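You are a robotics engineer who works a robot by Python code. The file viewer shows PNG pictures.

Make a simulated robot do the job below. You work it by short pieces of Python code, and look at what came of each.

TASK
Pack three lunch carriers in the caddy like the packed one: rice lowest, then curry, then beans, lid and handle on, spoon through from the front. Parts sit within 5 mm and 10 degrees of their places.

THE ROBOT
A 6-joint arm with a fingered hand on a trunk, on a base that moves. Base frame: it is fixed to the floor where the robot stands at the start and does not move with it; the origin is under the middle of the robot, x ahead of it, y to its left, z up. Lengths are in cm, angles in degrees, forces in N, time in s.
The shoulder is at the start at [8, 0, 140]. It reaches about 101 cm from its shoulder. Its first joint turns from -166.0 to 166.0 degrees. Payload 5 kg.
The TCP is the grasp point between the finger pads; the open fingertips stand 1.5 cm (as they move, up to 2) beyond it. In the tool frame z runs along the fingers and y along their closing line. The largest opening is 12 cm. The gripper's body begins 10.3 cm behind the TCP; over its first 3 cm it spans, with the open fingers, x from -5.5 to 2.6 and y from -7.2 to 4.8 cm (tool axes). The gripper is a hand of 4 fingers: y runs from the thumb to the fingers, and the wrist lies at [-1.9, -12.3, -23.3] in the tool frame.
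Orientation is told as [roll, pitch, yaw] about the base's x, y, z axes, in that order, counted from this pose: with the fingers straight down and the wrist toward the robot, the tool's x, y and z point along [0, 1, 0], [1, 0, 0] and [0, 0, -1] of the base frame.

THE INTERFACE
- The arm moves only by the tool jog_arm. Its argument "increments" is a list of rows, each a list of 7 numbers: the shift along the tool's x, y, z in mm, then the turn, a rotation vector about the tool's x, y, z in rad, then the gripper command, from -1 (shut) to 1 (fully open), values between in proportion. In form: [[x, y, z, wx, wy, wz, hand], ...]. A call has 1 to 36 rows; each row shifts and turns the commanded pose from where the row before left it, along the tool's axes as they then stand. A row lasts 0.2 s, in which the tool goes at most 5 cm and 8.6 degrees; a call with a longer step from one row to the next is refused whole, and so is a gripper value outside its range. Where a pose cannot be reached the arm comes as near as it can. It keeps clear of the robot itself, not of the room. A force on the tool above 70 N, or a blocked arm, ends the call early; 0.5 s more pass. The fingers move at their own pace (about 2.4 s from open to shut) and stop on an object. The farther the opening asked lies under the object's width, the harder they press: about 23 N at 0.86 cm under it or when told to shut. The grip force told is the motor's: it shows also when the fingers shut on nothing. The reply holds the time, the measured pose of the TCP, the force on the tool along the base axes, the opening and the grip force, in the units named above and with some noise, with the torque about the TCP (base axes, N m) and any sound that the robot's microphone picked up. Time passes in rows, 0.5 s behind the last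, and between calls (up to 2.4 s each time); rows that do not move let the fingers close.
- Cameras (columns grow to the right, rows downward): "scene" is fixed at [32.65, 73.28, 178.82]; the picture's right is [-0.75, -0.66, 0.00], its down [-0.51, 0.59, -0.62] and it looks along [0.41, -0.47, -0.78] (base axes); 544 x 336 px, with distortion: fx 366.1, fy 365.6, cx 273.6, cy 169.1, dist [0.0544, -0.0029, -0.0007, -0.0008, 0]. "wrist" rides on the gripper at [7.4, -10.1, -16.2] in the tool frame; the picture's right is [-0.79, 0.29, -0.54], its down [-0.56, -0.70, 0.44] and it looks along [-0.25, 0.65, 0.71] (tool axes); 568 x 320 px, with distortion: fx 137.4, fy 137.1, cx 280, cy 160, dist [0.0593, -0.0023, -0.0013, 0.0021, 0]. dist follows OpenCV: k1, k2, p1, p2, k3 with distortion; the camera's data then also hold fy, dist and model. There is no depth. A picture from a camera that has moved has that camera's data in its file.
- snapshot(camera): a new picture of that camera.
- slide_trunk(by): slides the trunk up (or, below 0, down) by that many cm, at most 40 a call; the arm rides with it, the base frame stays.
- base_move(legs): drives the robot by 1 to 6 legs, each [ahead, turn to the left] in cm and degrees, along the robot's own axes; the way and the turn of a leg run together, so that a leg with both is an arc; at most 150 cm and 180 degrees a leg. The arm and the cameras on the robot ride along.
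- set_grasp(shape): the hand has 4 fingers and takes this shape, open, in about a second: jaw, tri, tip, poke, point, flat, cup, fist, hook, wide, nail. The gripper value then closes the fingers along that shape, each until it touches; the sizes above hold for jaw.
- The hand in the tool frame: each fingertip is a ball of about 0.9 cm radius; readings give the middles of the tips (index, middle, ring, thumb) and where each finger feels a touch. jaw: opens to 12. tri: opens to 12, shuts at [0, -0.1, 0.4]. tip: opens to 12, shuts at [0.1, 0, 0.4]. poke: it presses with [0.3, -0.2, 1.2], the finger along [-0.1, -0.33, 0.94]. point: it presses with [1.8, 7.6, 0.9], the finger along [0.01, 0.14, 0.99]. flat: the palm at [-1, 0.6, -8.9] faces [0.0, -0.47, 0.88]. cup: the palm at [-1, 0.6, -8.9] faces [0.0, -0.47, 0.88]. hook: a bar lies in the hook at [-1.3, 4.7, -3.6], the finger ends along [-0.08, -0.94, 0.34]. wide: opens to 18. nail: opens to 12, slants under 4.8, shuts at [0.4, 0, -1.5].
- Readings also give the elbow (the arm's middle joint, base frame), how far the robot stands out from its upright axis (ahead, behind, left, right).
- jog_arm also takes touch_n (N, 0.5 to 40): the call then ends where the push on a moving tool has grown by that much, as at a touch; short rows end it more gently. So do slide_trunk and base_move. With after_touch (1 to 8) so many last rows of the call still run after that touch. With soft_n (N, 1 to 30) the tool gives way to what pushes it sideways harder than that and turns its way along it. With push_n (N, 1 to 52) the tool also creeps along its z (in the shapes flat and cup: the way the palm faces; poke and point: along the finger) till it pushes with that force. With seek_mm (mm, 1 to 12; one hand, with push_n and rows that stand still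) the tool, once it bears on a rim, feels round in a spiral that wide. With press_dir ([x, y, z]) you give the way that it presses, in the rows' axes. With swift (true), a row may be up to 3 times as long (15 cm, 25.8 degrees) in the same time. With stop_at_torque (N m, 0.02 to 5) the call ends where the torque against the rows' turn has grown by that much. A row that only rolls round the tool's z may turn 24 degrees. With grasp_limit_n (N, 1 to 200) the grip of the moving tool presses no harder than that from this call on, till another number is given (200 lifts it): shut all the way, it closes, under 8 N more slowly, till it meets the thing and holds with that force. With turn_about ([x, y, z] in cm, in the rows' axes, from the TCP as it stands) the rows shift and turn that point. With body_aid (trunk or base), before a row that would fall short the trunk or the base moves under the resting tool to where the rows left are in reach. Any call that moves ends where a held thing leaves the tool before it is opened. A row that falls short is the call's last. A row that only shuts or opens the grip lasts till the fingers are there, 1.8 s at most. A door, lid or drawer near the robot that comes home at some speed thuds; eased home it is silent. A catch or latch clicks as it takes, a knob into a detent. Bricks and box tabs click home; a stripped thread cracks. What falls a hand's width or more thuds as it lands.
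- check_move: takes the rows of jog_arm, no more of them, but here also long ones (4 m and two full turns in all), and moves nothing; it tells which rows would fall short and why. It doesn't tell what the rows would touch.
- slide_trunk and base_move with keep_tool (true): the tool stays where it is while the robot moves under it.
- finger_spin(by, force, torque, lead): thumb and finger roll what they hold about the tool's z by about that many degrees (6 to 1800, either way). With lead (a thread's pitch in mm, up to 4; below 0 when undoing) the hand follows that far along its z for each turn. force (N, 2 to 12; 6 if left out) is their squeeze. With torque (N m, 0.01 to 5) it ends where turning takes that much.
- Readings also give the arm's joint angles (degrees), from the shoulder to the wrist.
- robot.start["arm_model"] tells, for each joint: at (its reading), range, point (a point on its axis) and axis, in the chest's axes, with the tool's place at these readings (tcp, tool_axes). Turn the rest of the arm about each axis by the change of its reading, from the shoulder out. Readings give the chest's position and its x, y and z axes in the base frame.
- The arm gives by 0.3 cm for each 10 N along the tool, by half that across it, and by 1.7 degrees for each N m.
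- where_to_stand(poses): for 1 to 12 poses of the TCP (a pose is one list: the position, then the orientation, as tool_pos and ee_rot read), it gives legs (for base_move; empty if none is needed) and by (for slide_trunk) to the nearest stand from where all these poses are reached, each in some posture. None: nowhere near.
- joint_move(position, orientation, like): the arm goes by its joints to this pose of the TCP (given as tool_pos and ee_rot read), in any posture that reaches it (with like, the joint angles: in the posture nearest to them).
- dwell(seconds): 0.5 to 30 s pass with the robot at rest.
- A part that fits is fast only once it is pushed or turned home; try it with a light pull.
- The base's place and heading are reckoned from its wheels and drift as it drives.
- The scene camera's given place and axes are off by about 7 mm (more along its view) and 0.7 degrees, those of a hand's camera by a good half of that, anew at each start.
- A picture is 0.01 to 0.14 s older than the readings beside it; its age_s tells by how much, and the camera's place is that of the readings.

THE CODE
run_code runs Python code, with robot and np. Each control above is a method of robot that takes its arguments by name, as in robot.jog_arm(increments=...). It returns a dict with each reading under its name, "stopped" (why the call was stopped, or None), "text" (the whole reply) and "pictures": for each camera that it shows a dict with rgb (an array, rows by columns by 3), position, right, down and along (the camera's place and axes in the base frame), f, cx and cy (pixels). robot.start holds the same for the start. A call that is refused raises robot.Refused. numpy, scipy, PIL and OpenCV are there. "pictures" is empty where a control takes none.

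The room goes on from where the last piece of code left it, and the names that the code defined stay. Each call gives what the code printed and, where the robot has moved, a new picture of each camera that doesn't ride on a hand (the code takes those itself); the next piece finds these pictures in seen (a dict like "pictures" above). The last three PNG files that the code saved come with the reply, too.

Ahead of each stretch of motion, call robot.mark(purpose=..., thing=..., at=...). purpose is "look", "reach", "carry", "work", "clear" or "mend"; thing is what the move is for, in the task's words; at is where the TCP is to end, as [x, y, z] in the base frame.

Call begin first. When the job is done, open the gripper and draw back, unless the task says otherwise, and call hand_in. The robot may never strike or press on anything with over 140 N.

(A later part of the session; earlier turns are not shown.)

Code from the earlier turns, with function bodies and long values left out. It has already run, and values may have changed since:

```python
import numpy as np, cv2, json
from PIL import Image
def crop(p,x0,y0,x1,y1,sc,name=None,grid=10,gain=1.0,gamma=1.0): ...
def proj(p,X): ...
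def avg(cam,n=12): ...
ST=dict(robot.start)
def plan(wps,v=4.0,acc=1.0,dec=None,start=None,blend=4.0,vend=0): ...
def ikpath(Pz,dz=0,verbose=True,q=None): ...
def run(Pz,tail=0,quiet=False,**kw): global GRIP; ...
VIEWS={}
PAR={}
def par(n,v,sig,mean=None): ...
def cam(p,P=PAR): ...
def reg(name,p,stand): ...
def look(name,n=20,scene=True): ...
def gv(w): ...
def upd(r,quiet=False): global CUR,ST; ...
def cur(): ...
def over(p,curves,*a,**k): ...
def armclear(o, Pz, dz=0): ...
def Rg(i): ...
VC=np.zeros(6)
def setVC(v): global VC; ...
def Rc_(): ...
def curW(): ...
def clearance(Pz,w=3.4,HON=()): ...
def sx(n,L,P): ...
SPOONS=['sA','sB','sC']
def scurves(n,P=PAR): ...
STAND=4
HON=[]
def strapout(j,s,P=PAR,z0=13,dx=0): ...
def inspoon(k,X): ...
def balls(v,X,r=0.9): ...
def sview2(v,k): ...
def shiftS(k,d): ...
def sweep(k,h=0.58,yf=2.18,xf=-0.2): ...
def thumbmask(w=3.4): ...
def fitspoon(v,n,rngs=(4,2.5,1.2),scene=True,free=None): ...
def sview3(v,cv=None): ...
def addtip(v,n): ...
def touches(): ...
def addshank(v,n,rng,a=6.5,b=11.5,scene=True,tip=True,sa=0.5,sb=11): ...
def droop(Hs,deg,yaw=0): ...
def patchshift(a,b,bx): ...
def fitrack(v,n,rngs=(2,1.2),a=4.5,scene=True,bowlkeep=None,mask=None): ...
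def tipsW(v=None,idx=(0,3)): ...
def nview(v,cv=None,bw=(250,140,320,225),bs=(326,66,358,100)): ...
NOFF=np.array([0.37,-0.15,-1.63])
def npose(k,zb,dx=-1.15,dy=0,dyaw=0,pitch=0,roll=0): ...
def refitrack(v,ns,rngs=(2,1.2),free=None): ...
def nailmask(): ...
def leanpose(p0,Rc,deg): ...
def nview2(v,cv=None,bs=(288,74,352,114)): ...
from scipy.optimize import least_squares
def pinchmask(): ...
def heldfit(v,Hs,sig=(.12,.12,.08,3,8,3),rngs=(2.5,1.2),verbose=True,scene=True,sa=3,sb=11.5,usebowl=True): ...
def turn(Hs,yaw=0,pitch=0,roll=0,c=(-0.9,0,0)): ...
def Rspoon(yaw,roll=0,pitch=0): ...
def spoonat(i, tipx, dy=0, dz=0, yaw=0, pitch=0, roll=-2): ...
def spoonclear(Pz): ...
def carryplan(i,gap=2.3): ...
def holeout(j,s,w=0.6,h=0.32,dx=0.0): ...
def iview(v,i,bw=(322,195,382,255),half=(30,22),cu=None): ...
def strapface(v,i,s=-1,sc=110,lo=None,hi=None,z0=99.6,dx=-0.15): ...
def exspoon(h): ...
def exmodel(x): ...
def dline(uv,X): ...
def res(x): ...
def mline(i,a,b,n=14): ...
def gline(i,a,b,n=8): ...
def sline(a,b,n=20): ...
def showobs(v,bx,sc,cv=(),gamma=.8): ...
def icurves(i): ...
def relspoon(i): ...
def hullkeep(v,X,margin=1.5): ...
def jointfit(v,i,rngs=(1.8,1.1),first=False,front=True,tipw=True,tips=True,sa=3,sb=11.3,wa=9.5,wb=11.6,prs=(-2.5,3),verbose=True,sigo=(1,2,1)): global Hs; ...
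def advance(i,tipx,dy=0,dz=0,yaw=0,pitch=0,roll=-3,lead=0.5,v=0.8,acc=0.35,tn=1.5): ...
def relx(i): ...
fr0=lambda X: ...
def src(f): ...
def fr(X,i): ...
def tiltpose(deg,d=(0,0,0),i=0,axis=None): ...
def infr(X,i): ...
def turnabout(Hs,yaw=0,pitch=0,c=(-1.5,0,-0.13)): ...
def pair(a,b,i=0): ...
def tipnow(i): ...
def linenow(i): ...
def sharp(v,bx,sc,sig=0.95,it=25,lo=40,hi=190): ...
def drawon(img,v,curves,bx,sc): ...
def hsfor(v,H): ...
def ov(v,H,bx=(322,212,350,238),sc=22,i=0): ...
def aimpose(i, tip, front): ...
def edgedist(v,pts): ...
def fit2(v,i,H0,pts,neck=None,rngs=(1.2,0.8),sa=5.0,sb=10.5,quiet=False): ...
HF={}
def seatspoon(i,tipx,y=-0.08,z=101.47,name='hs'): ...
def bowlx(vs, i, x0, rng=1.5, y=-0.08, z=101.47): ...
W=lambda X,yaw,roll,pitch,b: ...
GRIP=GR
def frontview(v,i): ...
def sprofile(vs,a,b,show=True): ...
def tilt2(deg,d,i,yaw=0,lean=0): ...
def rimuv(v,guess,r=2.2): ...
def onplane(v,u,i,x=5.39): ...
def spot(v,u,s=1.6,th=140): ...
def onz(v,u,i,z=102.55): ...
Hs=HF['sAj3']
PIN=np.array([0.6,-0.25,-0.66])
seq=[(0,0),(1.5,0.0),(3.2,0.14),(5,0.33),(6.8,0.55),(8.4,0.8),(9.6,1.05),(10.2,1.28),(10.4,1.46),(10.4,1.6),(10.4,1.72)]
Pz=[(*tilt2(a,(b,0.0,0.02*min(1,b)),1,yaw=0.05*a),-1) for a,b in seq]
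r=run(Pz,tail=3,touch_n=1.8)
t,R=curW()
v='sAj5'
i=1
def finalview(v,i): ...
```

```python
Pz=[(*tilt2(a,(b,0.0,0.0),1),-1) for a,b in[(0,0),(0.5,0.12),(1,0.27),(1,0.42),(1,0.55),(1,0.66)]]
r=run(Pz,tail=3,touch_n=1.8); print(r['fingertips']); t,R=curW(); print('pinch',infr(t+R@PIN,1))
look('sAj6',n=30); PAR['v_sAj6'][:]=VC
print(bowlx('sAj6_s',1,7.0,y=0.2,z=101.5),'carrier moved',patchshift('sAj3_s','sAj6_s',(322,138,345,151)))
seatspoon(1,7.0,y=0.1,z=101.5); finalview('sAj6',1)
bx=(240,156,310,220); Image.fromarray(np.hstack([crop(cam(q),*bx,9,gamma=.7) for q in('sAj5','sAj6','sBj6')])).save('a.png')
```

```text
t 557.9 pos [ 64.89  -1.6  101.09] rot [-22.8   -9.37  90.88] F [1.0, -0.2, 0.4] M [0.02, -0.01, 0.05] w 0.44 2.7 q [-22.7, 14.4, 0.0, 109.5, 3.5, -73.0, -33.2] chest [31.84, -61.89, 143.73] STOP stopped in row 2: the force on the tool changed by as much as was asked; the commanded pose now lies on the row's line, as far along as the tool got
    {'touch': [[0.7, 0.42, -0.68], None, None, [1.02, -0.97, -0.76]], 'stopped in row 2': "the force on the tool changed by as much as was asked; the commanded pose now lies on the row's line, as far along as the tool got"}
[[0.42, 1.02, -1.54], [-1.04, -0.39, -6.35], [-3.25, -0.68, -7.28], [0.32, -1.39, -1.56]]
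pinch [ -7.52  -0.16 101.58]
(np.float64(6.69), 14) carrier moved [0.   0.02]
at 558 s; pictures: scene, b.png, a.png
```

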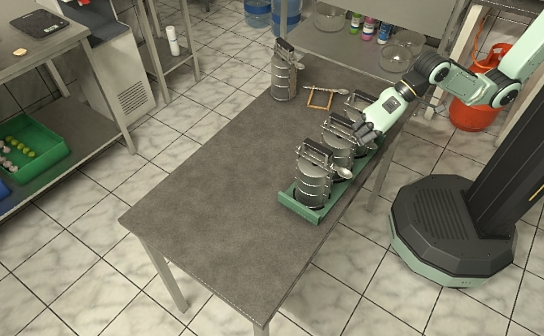

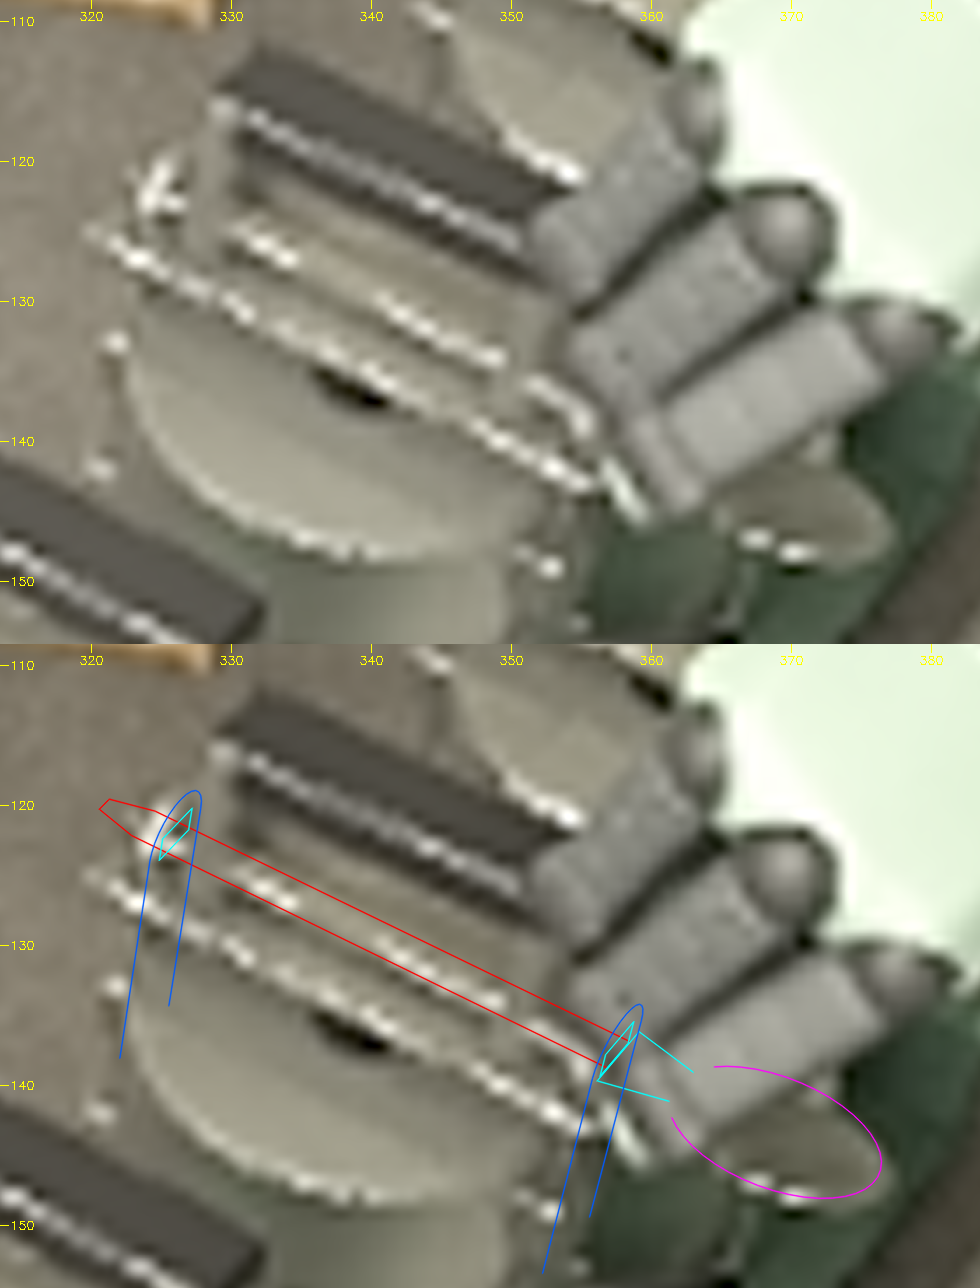

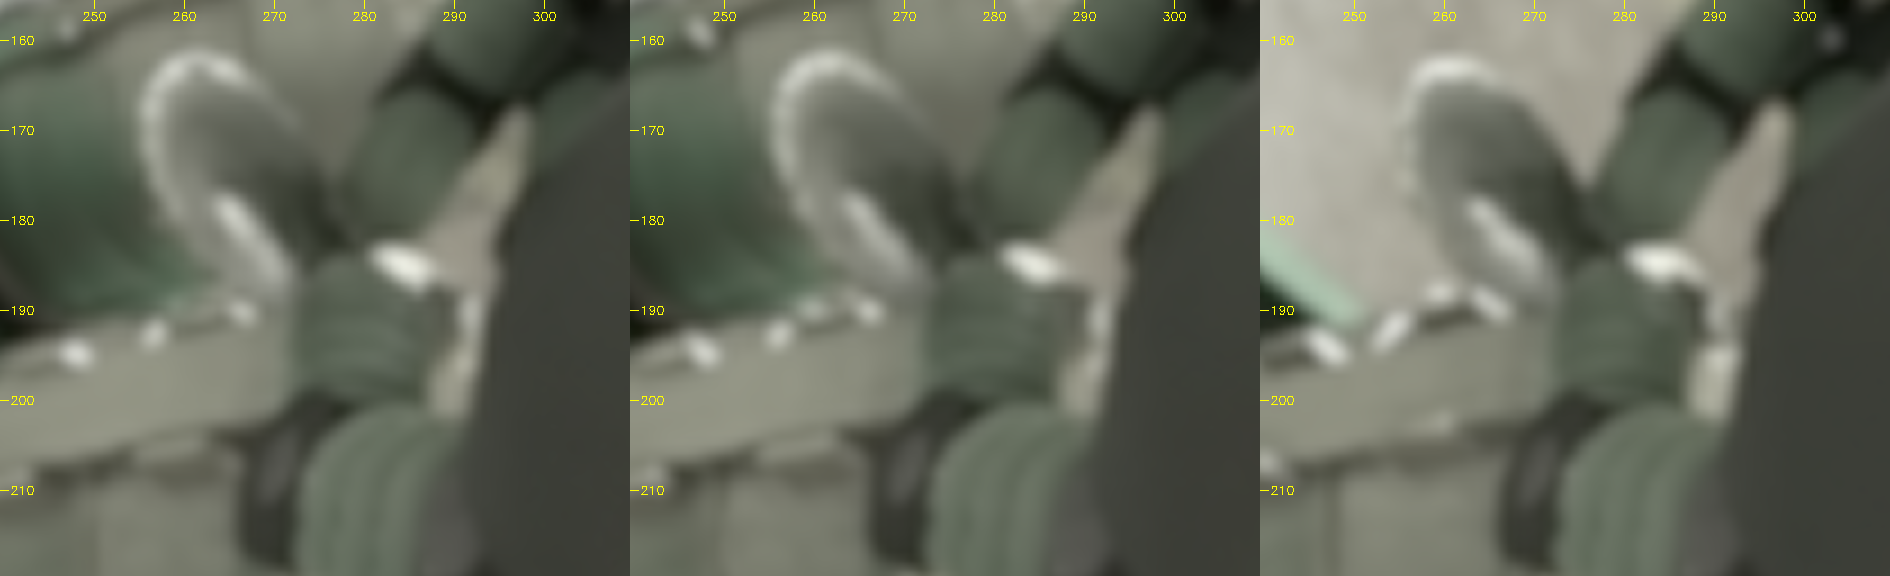

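```python
s=avg('scene',40); s['st']={k:v for k,v in ST.items() if k!='pictures'}; reg('m6_s',s,STAND)
def diffimg(a,b,bx,sc,gain=4):
    x0,y0,x1,y1=bx; D=(VIEWS[b]['rgb'].astype(float)-VIEWS[a]['rgb'].astype(float))[y0:y1,x0:x1]
    return np.array(Image.fromarray(np.clip(128+gain*D,0,255).astype(np.uint8)).resize(((x1-x0)*sc,(y1-y0)*sc),Image.BICUBIC))
rows=[]
for i,a,yy in((0,'sBi1_s',-0.1),(1,'sAh_s',0.2)):
    seatspoon(i,7.1,y=yy,z=101.5); u=np.round(proj(cam('m6_s'),sx('hs',[11.5,0,0],PAR))[0]).astype(int); bx=(u[0]-10,u[1]-8,u[0]+10,u[1]+8)
    im=diffimg(a,'m6_s',bx,30,3); rows.append(np.hstack([sharp('m6_s',bx,30,sig=0.6,it=8,lo=70,hi=200),im,drawon(im,'m6_s',[scurves('hs')[0],(strapout(i,1,z0=16,dx=0.15),3)],bx,30)]))
Image.fromarray(np.vstack(rows)).save('a.png')
rows=[]
for i,a,yy in((0,'sAup_s',-0.1),(1,'sAup_s',-0.15)):
    seatspoon(i,7.1,y=yy,z=101.5); u=np.round(proj(cam('m6_s'),sx('hs',[-2.5,0,0],PAR))[0]).astype(int); bx=(u[0]-15,u[1]-11,u[0]+15,u[1]+11)
    im=sharp('m6_s',bx,28,sig=0.6,it=8,lo=40,hi=200); rows.append(np.hstack([im,drawon(im,'m6_s',scurves('hs')+[(strapout(i,-1,z0=16,dx=-0.15),3)],bx,28)]))
Image.fromarray(np.vstack(rows)).save('b.png')
print(bowlx('m6_s',0,7.1,y=-0.1,z=101.4),bowlx('m6_s',1,7.0,y=-0.2,z=101.4))
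```

```text
(np.float64(7.32), 14) (np.float64(6.77), 14)
at 558 s; pictures: a.png, b.png
```

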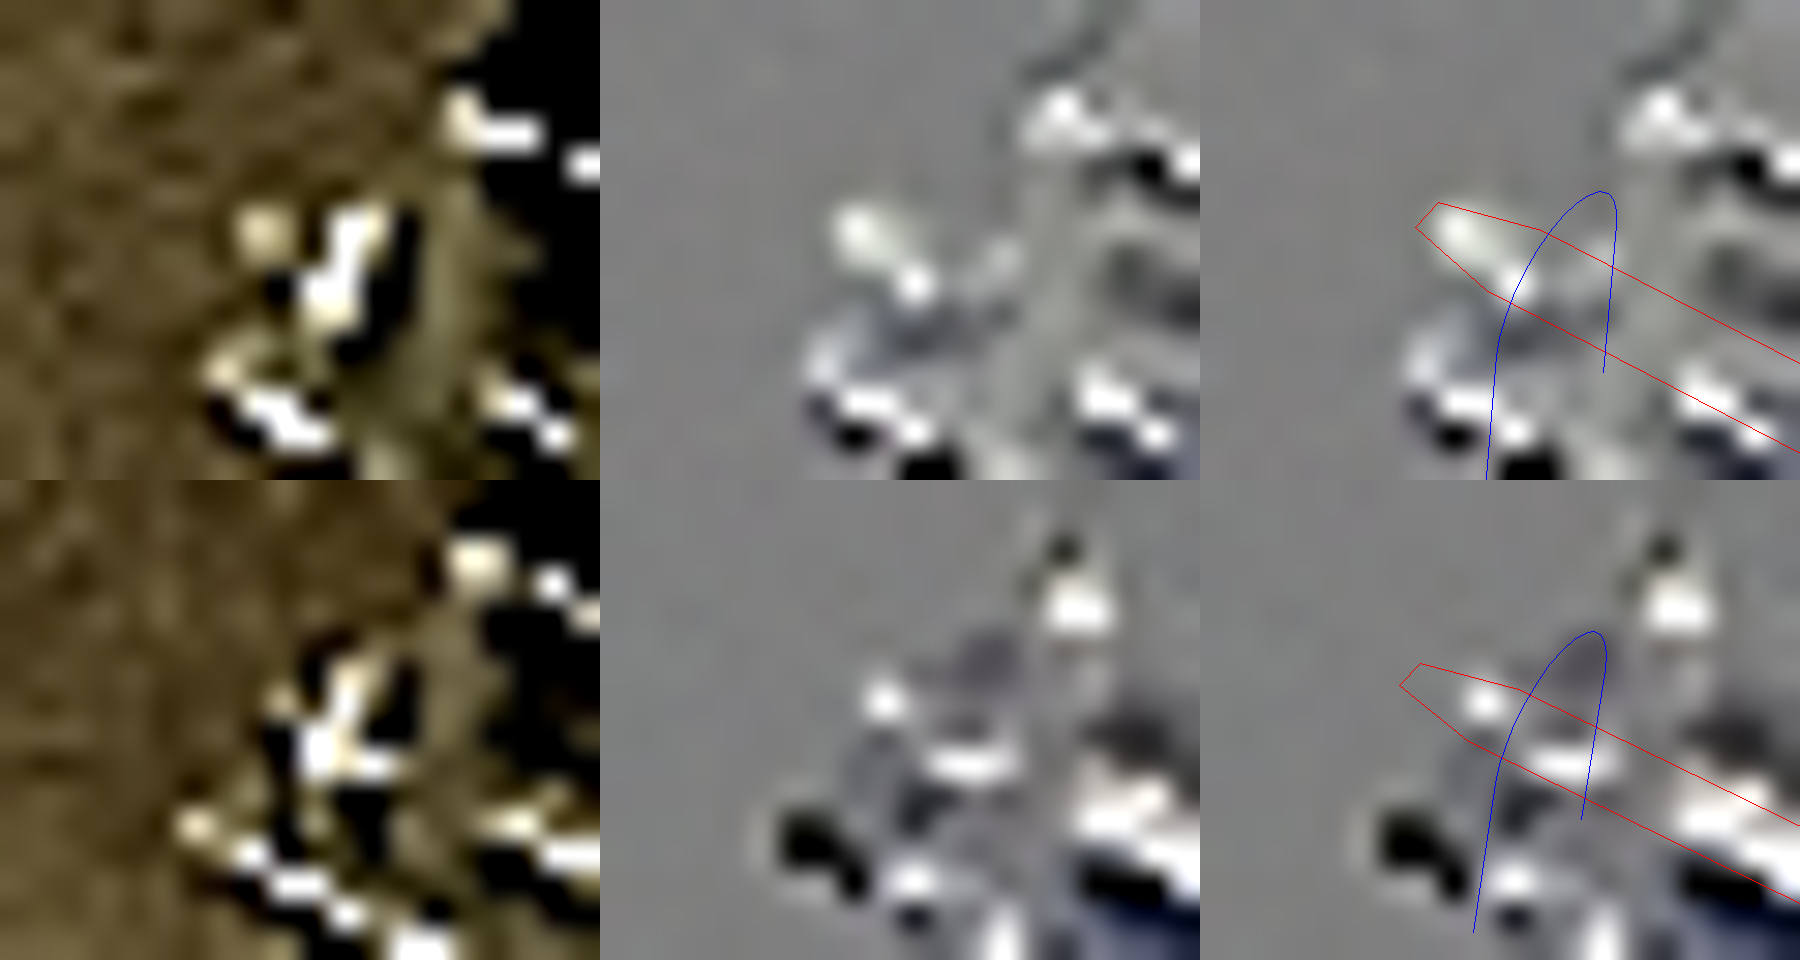

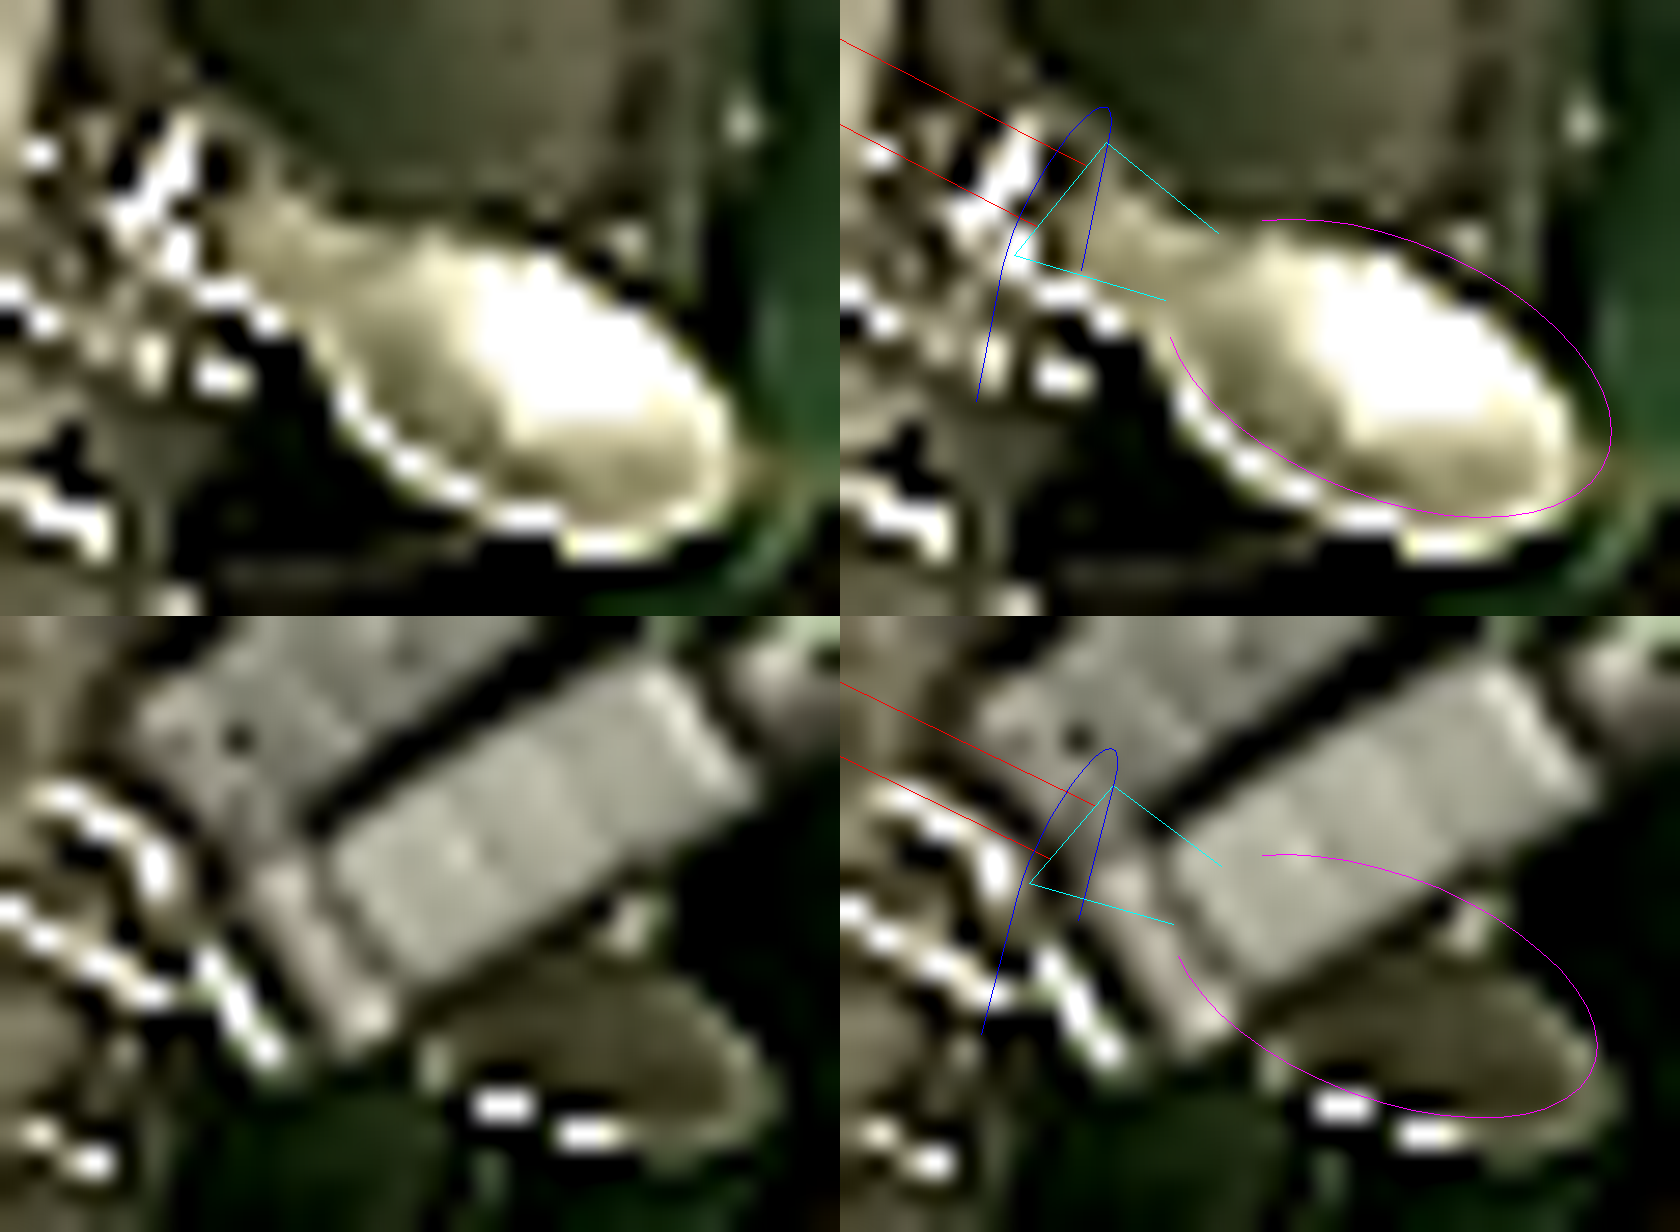

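```python
Pz=[(*tilt2(a,(b,0.0,0.0),1),-1) for a,b in[(0,0),(0.8,0.1),(1.5,0.2),(1.5,0.3),(1.5,0.4),(1.5,0.5)]]
r=run(Pz,tail=3,touch_n=3.0); print(r['fingertips']); t,R=curW(); print('pinch',infr(t+R@PIN,1))
look('sAj7',n=30); PAR['v_sAj7'][:]=VC
print(bowlx('sAj7_s',1,7.0,y=-0.2,z=101.4),'carrier moved',patchshift('sAj3_s','sAj7_s',(322,138,345,151)))
seatspoon(1,7.0,y=0.1,z=101.5); finalview('sAj7',1)
bx=(240,156,310,220); Image.fromarray(np.hstack([crop(cam(q),*bx,9,gamma=.7) for q in('sAj6','sAj7','sBj6')])).save('a.png')
```

```text
t 559.6 pos [ 65.4   -1.52 101.09] rot [-24.67  -9.48  90.6 ] F [-0.6, -0.4, 0.9] M [-0.02, -0.02, 0.04] w 0.44 3.1 q [-23.0, 14.1, 0.0, 109.6, 1.9, -71.7, -33.5] chest [31.83, -61.89, 143.73]  
    {'mean force': [-1.15, 0.06, 0.51], 'touch': [[0.78, 0.33, -0.71], None, None, [0.88, -0.91, -0.81]]}
[[0.42, 1.02, -1.54], [-1.04, -0.39, -6.35], [-3.25, -0.68, -7.28], [0.32, -1.39, -1.56]]
pinch [ -7.03  -0.11 101.56]
(np.float64(7.28), 14) carrier moved [0.   0.02]
at 560 s; pictures: scene, b.png, a.png
```

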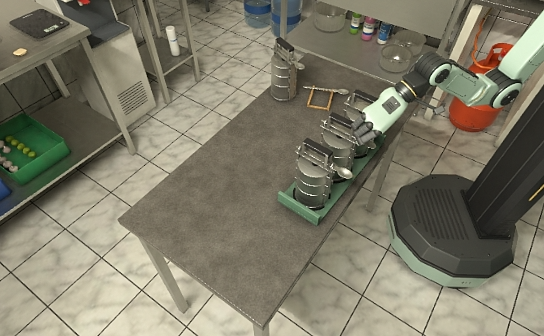

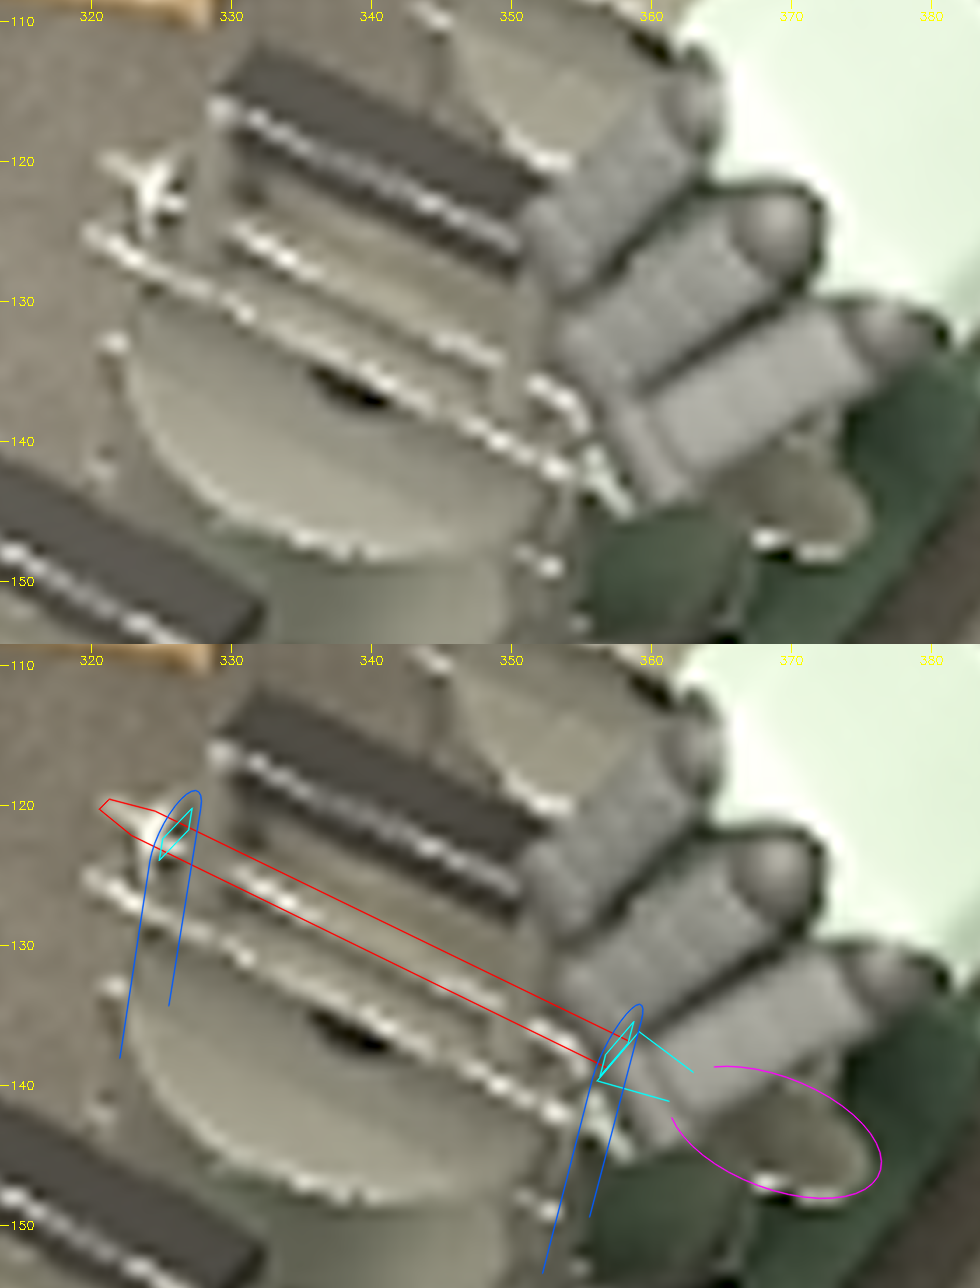

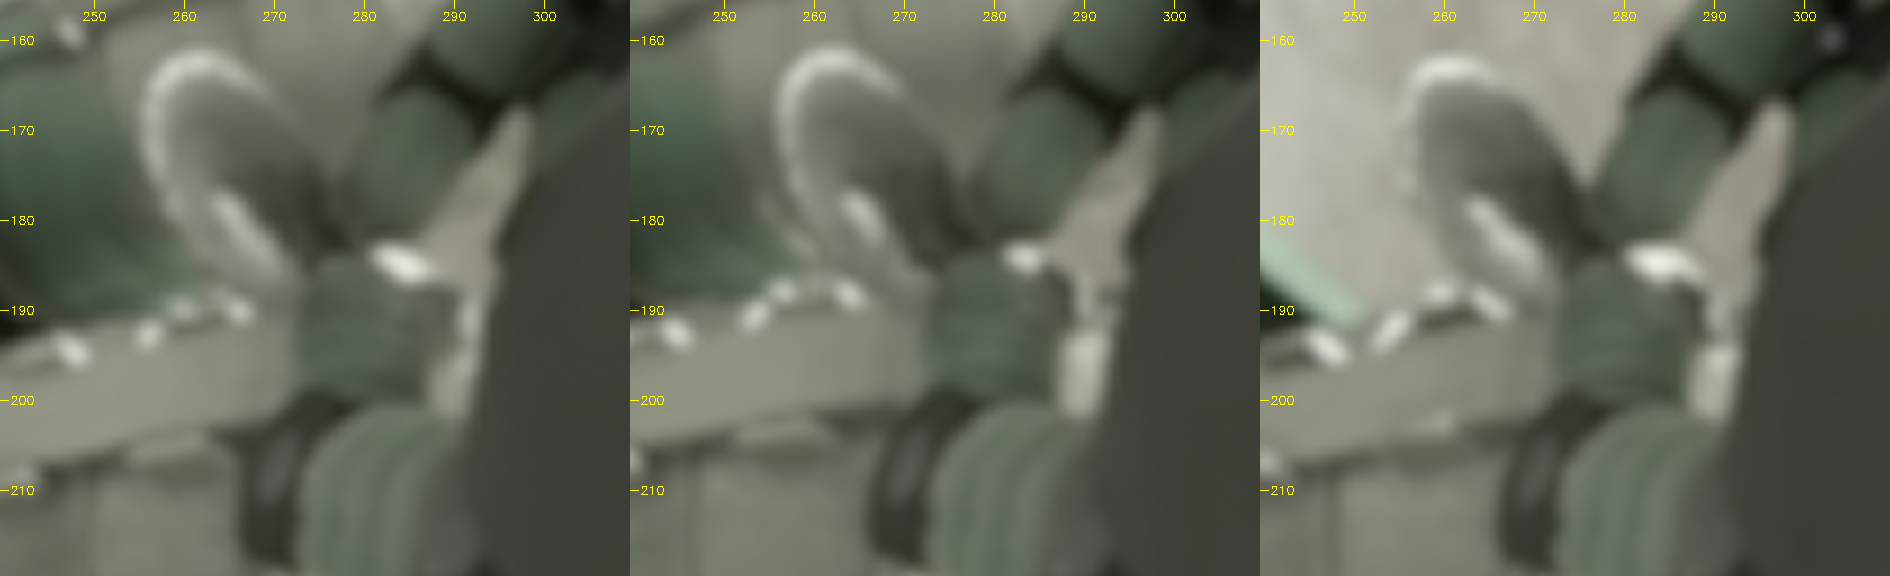

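```python
p0,Rc=cur(); G=gv(1.9); F=Rc_().T@Rg(1)
pe=p0+F@[-1.2,-0.5,2.8]
robot.mark(purpose='clear',thing='spoon',at=pe.round(1).tolist())
Pz=[(p0,Rc,GRIP),(p0,Rc,G)]+[(p0+F@d,Rc,G) for d in([-0.05,0,0.35],[-0.15,0,1.1],[-0.5,-0.15,2.0],[-1.0,-0.4,2.6],[-1.2,-0.5,2.8])]
r=run(Pz,tail=0); print(r['fingertips'],r.get('touch'))
look('sArel',n=10); PAR['v_sArel'][:]=VC; xb=bowlx('sArel_s',1,7.2,y=-0.2,z=101.4); print(xb); assert xb[0]>6.95
SPOONS[:]=['sC']; VC[:]=PAR['v_sAdn']
pg,Rg_=npose('sC',85.8,dx=-1.2,dy=0,pitch=-1.5)
wp=[W([58.3,-9,104.6],92,-17,-8,4),W([57,-25,102.5],99,-8,-5,8),W([78,-33,94],111,-3,-3,8),(pg+[0,0,3.5],Rg_,None,3),(pg,Rg_,None)]
Pz=plan(wp,v=3.8,acc=0.6,dec=0.45)
o=ikpath(Pz); cl=clearance(Pz,3.0,HON); print(armclear(o,Pz),cl); assert o[:,7].max()<0.2 and cl[4:].min()>1.5
robot.mark(purpose='reach',thing='spoon',at=npose('sC',84.6,dx=-1.2,pitch=-1.5)[0].round(1).tolist())
r=run(Pz,tail=1)
look('sCn2',n=30); PAR['v_sCn2'][:]=VC; par('v_sCn2',VC,[.25,.25,.1,.15,.15,.15])
nview2('sCn2',bs=(292,70,356,110)); print(inspoon('sC',tipsW())-[3.61,0,0],r['fingertips'])
```

```text
t 562.1 pos [ 64.16  -1.98 103.94] rot [-24.67  -9.58  90.61] F [-0.6, 0.1, 0.3] M [-0.03, 0.02, -0.01] w 1.95 0.1 q [-24.2, 14.8, 0.0, 113.9, 0.9, -76.7, -32.3] chest [31.86, -61.87, 143.73]  
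[[0.44, 1.88, -1.54], [-1.17, -0.31, -5.64], [-3.32, -0.79, -6.47], [0.33, -1.97, -1.65]] None
(np.float64(7.27), 14)
rows 25 ikerr 0.01 qmin [ -24.   -3.    0.   13.    1. -112. -119.] qmax [ 30.  55.   0. 139.  44. -77. -32.] dq 11.0 elbow zmin [ 39. -56. 103.]
(np.float64(23.0), array([ 43., -43., 105.])) [ 0.9  0.9  1.1  1.6  2.6  4.8  5.6  5.4  5.9  6.6  6.9  7.   6.3  5.9  6.8  8.3 10.2 12.  13.8 15.5 17.1 18.3 18.9 19.1 19.1 19.1]
t 567.8 pos [ 94.41 -35.17  84.15] rot [ -0.17  -1.5  119.96] F [-0.9, -0.1, -0.2] M [-0.02, 0.0, 0.01] w 1.95 0.1 q [30.4, 53.6, 0.0, 16.1, 35.9, -85.8, -118.0] chest [31.87, -62.05, 143.74]  
[[-1.22  2.    2.04]
 [-1.11 -1.85  2.04]] [[0.44, 1.88, -1.54], [-1.17, -0.31, -5.64], [-3.32, -0.79, -6.47], [0.33, -1.97, -1.65]]
at 568 s; pictures: scene, a.png, b.png
```

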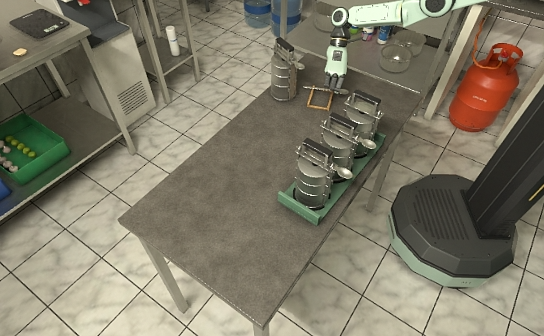

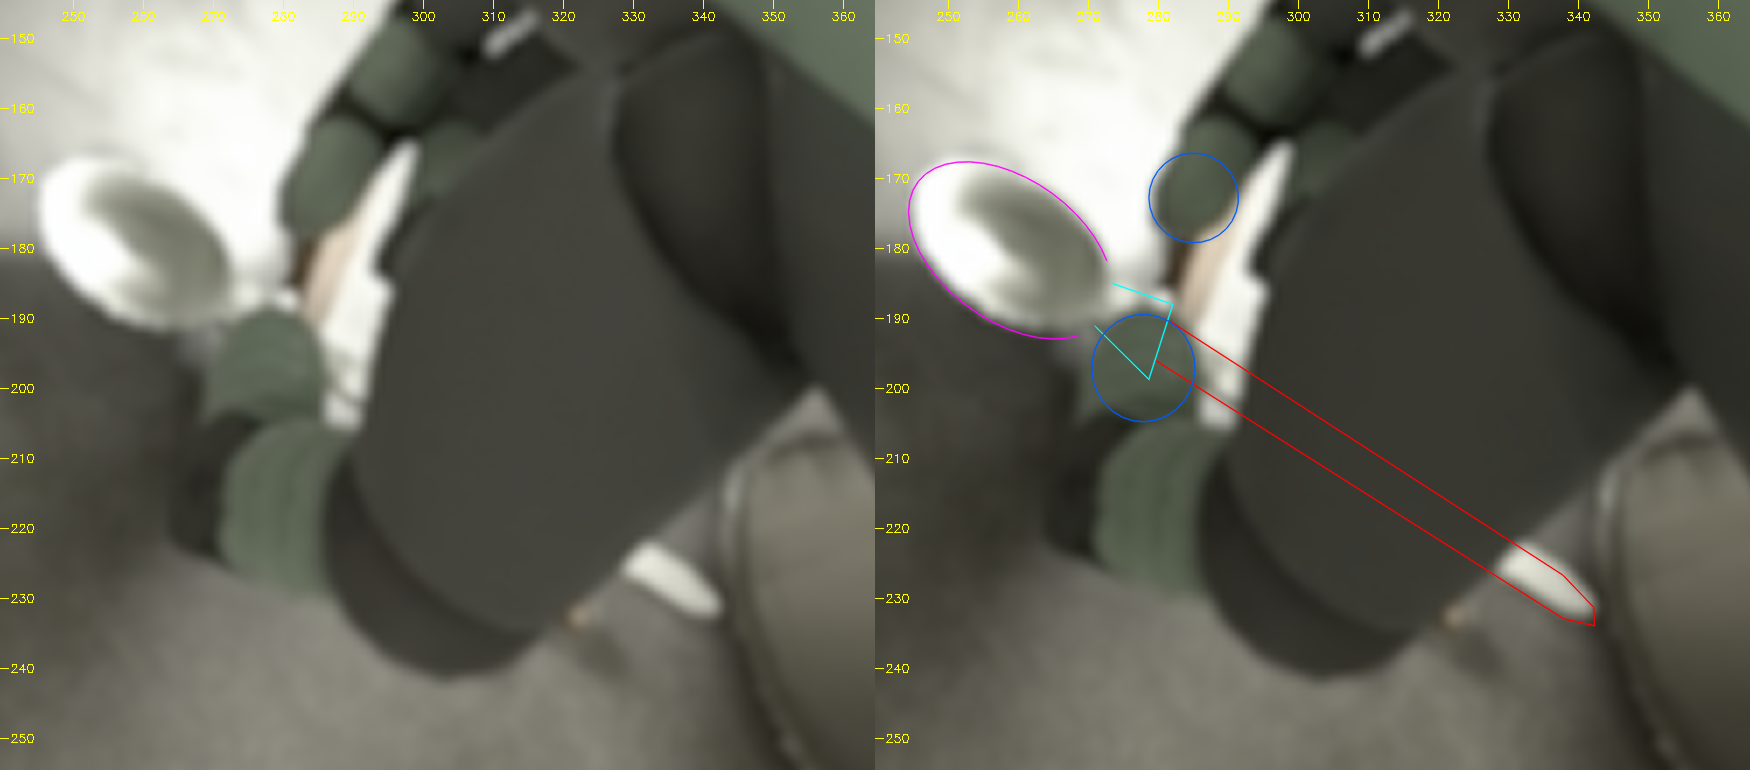

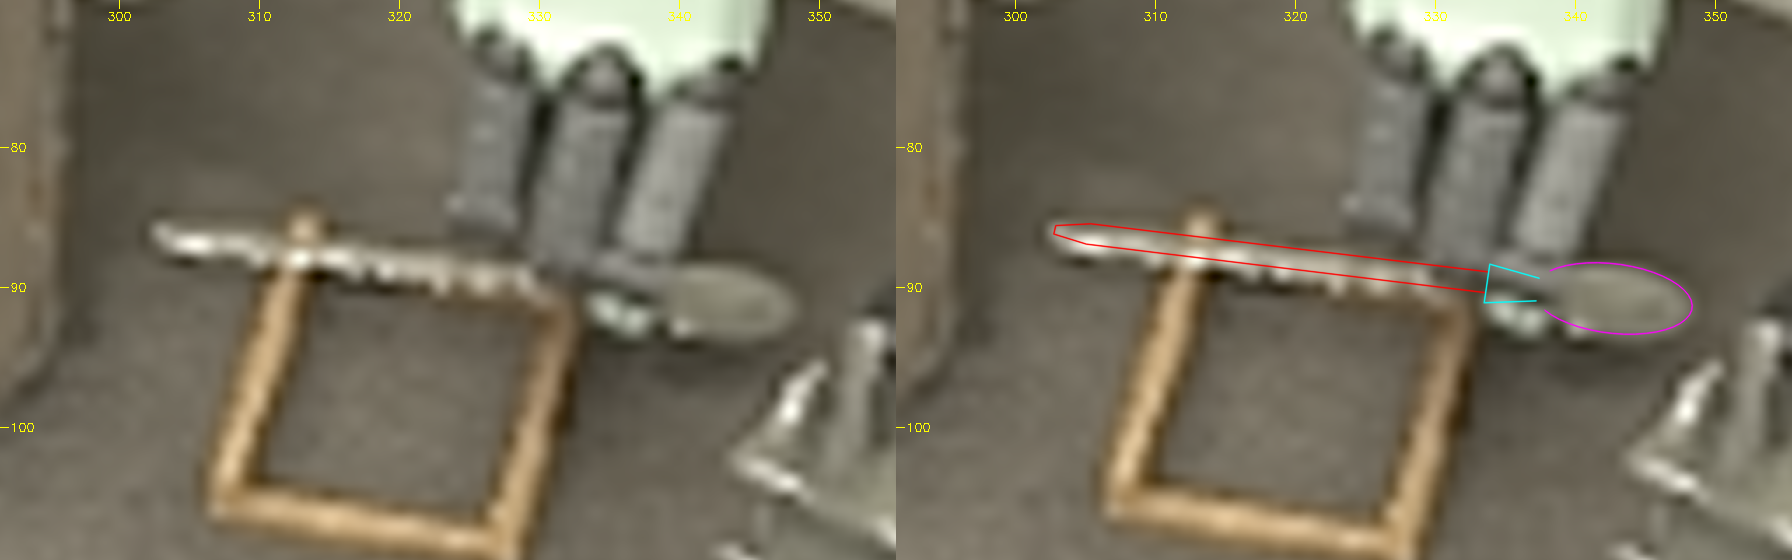

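```python
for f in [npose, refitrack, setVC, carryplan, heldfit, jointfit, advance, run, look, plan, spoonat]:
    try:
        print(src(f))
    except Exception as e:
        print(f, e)
print(cur())
```

```text
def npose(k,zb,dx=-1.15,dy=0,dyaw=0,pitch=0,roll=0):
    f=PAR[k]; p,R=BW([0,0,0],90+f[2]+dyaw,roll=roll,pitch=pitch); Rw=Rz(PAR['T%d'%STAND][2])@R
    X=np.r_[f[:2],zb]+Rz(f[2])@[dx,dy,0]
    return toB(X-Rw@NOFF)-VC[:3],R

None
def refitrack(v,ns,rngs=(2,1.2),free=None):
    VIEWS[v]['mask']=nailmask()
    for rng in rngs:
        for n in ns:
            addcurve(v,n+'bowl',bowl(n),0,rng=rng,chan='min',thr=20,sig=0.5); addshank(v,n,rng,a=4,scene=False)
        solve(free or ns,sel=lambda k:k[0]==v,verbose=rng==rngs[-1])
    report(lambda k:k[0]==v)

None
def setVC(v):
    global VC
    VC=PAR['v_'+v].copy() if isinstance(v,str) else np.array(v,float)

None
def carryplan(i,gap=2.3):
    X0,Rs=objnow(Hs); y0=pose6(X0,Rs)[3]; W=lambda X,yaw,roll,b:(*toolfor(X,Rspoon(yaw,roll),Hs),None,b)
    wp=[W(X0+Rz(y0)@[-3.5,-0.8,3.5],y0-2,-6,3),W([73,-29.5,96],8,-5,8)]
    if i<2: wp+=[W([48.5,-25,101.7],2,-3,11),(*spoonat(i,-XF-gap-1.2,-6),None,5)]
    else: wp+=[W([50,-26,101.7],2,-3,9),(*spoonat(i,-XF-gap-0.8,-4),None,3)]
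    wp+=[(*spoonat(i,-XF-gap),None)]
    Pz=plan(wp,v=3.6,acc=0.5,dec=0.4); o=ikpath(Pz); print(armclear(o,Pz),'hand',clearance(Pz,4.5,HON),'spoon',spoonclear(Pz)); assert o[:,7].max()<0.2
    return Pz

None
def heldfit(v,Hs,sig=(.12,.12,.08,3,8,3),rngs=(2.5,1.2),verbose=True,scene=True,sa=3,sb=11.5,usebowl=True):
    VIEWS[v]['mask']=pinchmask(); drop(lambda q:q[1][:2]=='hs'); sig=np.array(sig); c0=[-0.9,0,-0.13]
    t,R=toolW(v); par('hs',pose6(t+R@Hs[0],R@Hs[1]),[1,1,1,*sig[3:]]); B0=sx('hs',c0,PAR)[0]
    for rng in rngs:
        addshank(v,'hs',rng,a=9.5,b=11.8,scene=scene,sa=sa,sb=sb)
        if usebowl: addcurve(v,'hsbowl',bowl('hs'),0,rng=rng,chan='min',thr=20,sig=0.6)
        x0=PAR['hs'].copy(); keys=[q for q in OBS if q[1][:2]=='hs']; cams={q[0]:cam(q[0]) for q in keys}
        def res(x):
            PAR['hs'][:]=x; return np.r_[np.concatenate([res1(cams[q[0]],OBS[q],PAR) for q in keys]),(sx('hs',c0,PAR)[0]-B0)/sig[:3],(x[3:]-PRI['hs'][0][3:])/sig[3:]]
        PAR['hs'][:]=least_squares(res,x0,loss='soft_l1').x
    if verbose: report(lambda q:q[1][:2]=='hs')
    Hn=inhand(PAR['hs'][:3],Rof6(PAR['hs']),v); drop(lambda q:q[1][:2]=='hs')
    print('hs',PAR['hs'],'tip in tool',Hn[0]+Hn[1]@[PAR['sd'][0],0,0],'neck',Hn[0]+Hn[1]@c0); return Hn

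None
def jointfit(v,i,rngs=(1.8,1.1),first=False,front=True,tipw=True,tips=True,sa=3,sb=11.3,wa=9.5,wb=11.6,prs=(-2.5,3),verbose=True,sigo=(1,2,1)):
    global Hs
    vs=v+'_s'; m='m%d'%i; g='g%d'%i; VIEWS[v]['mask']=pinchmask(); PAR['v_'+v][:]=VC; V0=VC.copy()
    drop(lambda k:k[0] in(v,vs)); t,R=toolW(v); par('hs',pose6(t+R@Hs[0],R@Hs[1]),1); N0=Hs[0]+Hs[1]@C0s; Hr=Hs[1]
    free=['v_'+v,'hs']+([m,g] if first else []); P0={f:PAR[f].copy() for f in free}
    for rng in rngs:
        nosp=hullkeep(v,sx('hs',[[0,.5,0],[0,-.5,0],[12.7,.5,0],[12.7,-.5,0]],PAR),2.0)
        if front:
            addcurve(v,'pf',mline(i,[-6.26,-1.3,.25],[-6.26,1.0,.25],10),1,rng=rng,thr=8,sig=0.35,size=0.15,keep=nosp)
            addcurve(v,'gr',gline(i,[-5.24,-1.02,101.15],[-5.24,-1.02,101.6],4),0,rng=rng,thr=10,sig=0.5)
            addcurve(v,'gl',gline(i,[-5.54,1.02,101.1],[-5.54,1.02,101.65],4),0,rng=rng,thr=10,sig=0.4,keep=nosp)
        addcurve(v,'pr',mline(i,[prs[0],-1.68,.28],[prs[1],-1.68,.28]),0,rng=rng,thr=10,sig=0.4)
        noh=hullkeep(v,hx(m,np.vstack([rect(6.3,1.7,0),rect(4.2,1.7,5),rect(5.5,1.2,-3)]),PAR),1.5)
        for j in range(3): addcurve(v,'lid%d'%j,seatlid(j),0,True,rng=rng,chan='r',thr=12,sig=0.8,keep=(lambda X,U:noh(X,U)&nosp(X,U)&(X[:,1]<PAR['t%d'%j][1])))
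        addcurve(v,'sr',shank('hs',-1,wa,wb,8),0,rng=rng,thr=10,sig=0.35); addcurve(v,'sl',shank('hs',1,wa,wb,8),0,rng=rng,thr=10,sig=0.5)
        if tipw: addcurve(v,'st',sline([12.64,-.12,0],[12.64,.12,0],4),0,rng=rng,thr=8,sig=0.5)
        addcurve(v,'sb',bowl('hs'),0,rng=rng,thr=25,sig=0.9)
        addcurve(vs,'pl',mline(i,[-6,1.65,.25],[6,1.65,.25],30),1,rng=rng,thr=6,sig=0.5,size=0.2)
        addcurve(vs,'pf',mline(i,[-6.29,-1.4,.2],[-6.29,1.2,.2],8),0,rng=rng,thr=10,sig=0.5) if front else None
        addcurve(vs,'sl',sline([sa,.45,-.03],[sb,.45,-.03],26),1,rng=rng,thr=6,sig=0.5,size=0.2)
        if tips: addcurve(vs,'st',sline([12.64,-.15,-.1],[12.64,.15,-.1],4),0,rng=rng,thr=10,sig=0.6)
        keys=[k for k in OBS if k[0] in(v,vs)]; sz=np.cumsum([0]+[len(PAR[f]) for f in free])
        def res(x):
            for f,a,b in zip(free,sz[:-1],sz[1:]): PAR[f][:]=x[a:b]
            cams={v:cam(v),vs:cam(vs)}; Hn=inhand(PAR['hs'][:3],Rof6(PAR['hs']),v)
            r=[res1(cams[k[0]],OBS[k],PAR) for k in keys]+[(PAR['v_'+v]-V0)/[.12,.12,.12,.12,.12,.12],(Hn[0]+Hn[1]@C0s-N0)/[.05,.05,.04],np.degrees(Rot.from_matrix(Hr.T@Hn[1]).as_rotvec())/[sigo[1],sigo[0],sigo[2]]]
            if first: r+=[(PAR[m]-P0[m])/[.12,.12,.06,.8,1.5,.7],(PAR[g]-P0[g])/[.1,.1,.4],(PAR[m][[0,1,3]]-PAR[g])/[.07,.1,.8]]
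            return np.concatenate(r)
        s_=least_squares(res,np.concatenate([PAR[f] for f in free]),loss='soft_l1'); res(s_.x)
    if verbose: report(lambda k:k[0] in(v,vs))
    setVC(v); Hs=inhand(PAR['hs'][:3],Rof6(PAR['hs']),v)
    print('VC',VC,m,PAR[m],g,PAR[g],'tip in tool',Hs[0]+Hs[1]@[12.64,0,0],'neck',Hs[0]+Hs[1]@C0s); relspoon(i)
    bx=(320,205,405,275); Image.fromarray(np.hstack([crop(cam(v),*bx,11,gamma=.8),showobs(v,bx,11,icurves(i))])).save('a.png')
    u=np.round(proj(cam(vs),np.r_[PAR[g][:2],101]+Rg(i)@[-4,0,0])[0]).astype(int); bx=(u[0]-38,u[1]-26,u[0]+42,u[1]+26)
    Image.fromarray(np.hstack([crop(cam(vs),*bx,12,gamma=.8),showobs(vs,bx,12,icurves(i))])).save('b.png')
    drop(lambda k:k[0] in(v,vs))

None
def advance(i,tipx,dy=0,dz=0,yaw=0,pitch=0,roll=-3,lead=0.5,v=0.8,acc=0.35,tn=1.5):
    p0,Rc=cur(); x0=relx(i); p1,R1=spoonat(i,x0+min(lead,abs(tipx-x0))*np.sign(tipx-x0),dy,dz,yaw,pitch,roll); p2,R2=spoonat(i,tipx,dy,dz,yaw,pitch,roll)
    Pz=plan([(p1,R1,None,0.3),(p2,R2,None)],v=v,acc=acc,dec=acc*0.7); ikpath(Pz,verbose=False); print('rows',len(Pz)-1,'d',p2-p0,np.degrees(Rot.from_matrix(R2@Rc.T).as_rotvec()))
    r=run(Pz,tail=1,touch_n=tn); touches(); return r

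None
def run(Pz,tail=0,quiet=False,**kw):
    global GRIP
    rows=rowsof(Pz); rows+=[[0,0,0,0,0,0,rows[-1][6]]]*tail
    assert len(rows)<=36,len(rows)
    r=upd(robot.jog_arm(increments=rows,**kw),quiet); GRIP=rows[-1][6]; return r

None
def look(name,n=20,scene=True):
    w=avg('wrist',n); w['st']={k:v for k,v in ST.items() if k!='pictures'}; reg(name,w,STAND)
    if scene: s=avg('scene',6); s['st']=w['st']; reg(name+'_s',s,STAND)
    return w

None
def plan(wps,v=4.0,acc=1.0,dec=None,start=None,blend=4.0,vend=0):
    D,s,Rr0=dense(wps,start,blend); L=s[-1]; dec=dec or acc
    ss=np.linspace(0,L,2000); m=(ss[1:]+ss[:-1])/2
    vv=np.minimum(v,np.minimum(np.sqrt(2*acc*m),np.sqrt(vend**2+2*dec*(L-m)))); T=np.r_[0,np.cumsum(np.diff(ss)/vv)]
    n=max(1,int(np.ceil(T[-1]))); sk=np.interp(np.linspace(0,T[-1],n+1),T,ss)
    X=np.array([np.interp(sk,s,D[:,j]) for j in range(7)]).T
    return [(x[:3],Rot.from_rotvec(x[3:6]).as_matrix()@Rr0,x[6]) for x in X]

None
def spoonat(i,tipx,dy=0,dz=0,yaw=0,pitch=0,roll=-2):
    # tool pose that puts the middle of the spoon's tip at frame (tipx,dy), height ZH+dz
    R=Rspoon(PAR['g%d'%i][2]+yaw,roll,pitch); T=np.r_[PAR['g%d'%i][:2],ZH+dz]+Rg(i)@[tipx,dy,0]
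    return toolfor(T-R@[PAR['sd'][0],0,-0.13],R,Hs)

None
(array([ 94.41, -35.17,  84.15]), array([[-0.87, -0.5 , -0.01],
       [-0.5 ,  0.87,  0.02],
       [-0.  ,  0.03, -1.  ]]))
at 568 s; pictures: none, as the robot has not moved
```

```python
print(PAR['sC'],PAR['v_sCn2'],VC)
refitrack('sCn2',['sC'],free=['v_sCn2'])
print(PAR['v_sCn2'])
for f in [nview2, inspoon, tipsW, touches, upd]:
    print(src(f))
print(NOFF)
```

```text
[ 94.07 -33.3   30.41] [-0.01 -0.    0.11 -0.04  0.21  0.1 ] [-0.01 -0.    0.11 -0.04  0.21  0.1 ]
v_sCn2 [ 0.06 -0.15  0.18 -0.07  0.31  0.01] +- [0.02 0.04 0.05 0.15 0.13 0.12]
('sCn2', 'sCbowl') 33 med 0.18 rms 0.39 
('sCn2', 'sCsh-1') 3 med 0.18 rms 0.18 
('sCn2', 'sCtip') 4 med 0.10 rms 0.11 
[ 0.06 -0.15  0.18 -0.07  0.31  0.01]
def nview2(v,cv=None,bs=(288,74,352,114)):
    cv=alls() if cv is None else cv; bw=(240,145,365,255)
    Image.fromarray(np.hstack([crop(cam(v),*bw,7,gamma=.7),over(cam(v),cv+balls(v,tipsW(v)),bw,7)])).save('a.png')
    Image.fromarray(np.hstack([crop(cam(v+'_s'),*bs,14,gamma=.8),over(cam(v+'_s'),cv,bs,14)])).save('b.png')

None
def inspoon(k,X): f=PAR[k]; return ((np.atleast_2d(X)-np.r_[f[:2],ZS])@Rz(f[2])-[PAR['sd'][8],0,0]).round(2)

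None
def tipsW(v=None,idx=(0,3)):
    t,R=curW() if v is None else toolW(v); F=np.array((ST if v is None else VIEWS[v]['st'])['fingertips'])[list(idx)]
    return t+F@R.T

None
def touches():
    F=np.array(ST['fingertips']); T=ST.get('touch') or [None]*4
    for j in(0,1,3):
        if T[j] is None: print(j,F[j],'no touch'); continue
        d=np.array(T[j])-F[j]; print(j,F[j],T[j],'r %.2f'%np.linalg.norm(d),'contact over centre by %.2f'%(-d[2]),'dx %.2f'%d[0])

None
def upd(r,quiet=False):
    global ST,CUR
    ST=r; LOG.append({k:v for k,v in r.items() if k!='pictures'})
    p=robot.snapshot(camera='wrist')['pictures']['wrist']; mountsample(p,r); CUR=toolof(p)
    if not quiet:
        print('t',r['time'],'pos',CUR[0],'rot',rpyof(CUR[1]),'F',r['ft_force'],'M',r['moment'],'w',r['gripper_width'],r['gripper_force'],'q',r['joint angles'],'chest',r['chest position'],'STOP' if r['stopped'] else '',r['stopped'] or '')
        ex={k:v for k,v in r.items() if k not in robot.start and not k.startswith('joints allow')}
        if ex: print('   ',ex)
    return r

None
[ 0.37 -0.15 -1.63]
at 568 s; pictures: none, as the robot has not moved
```

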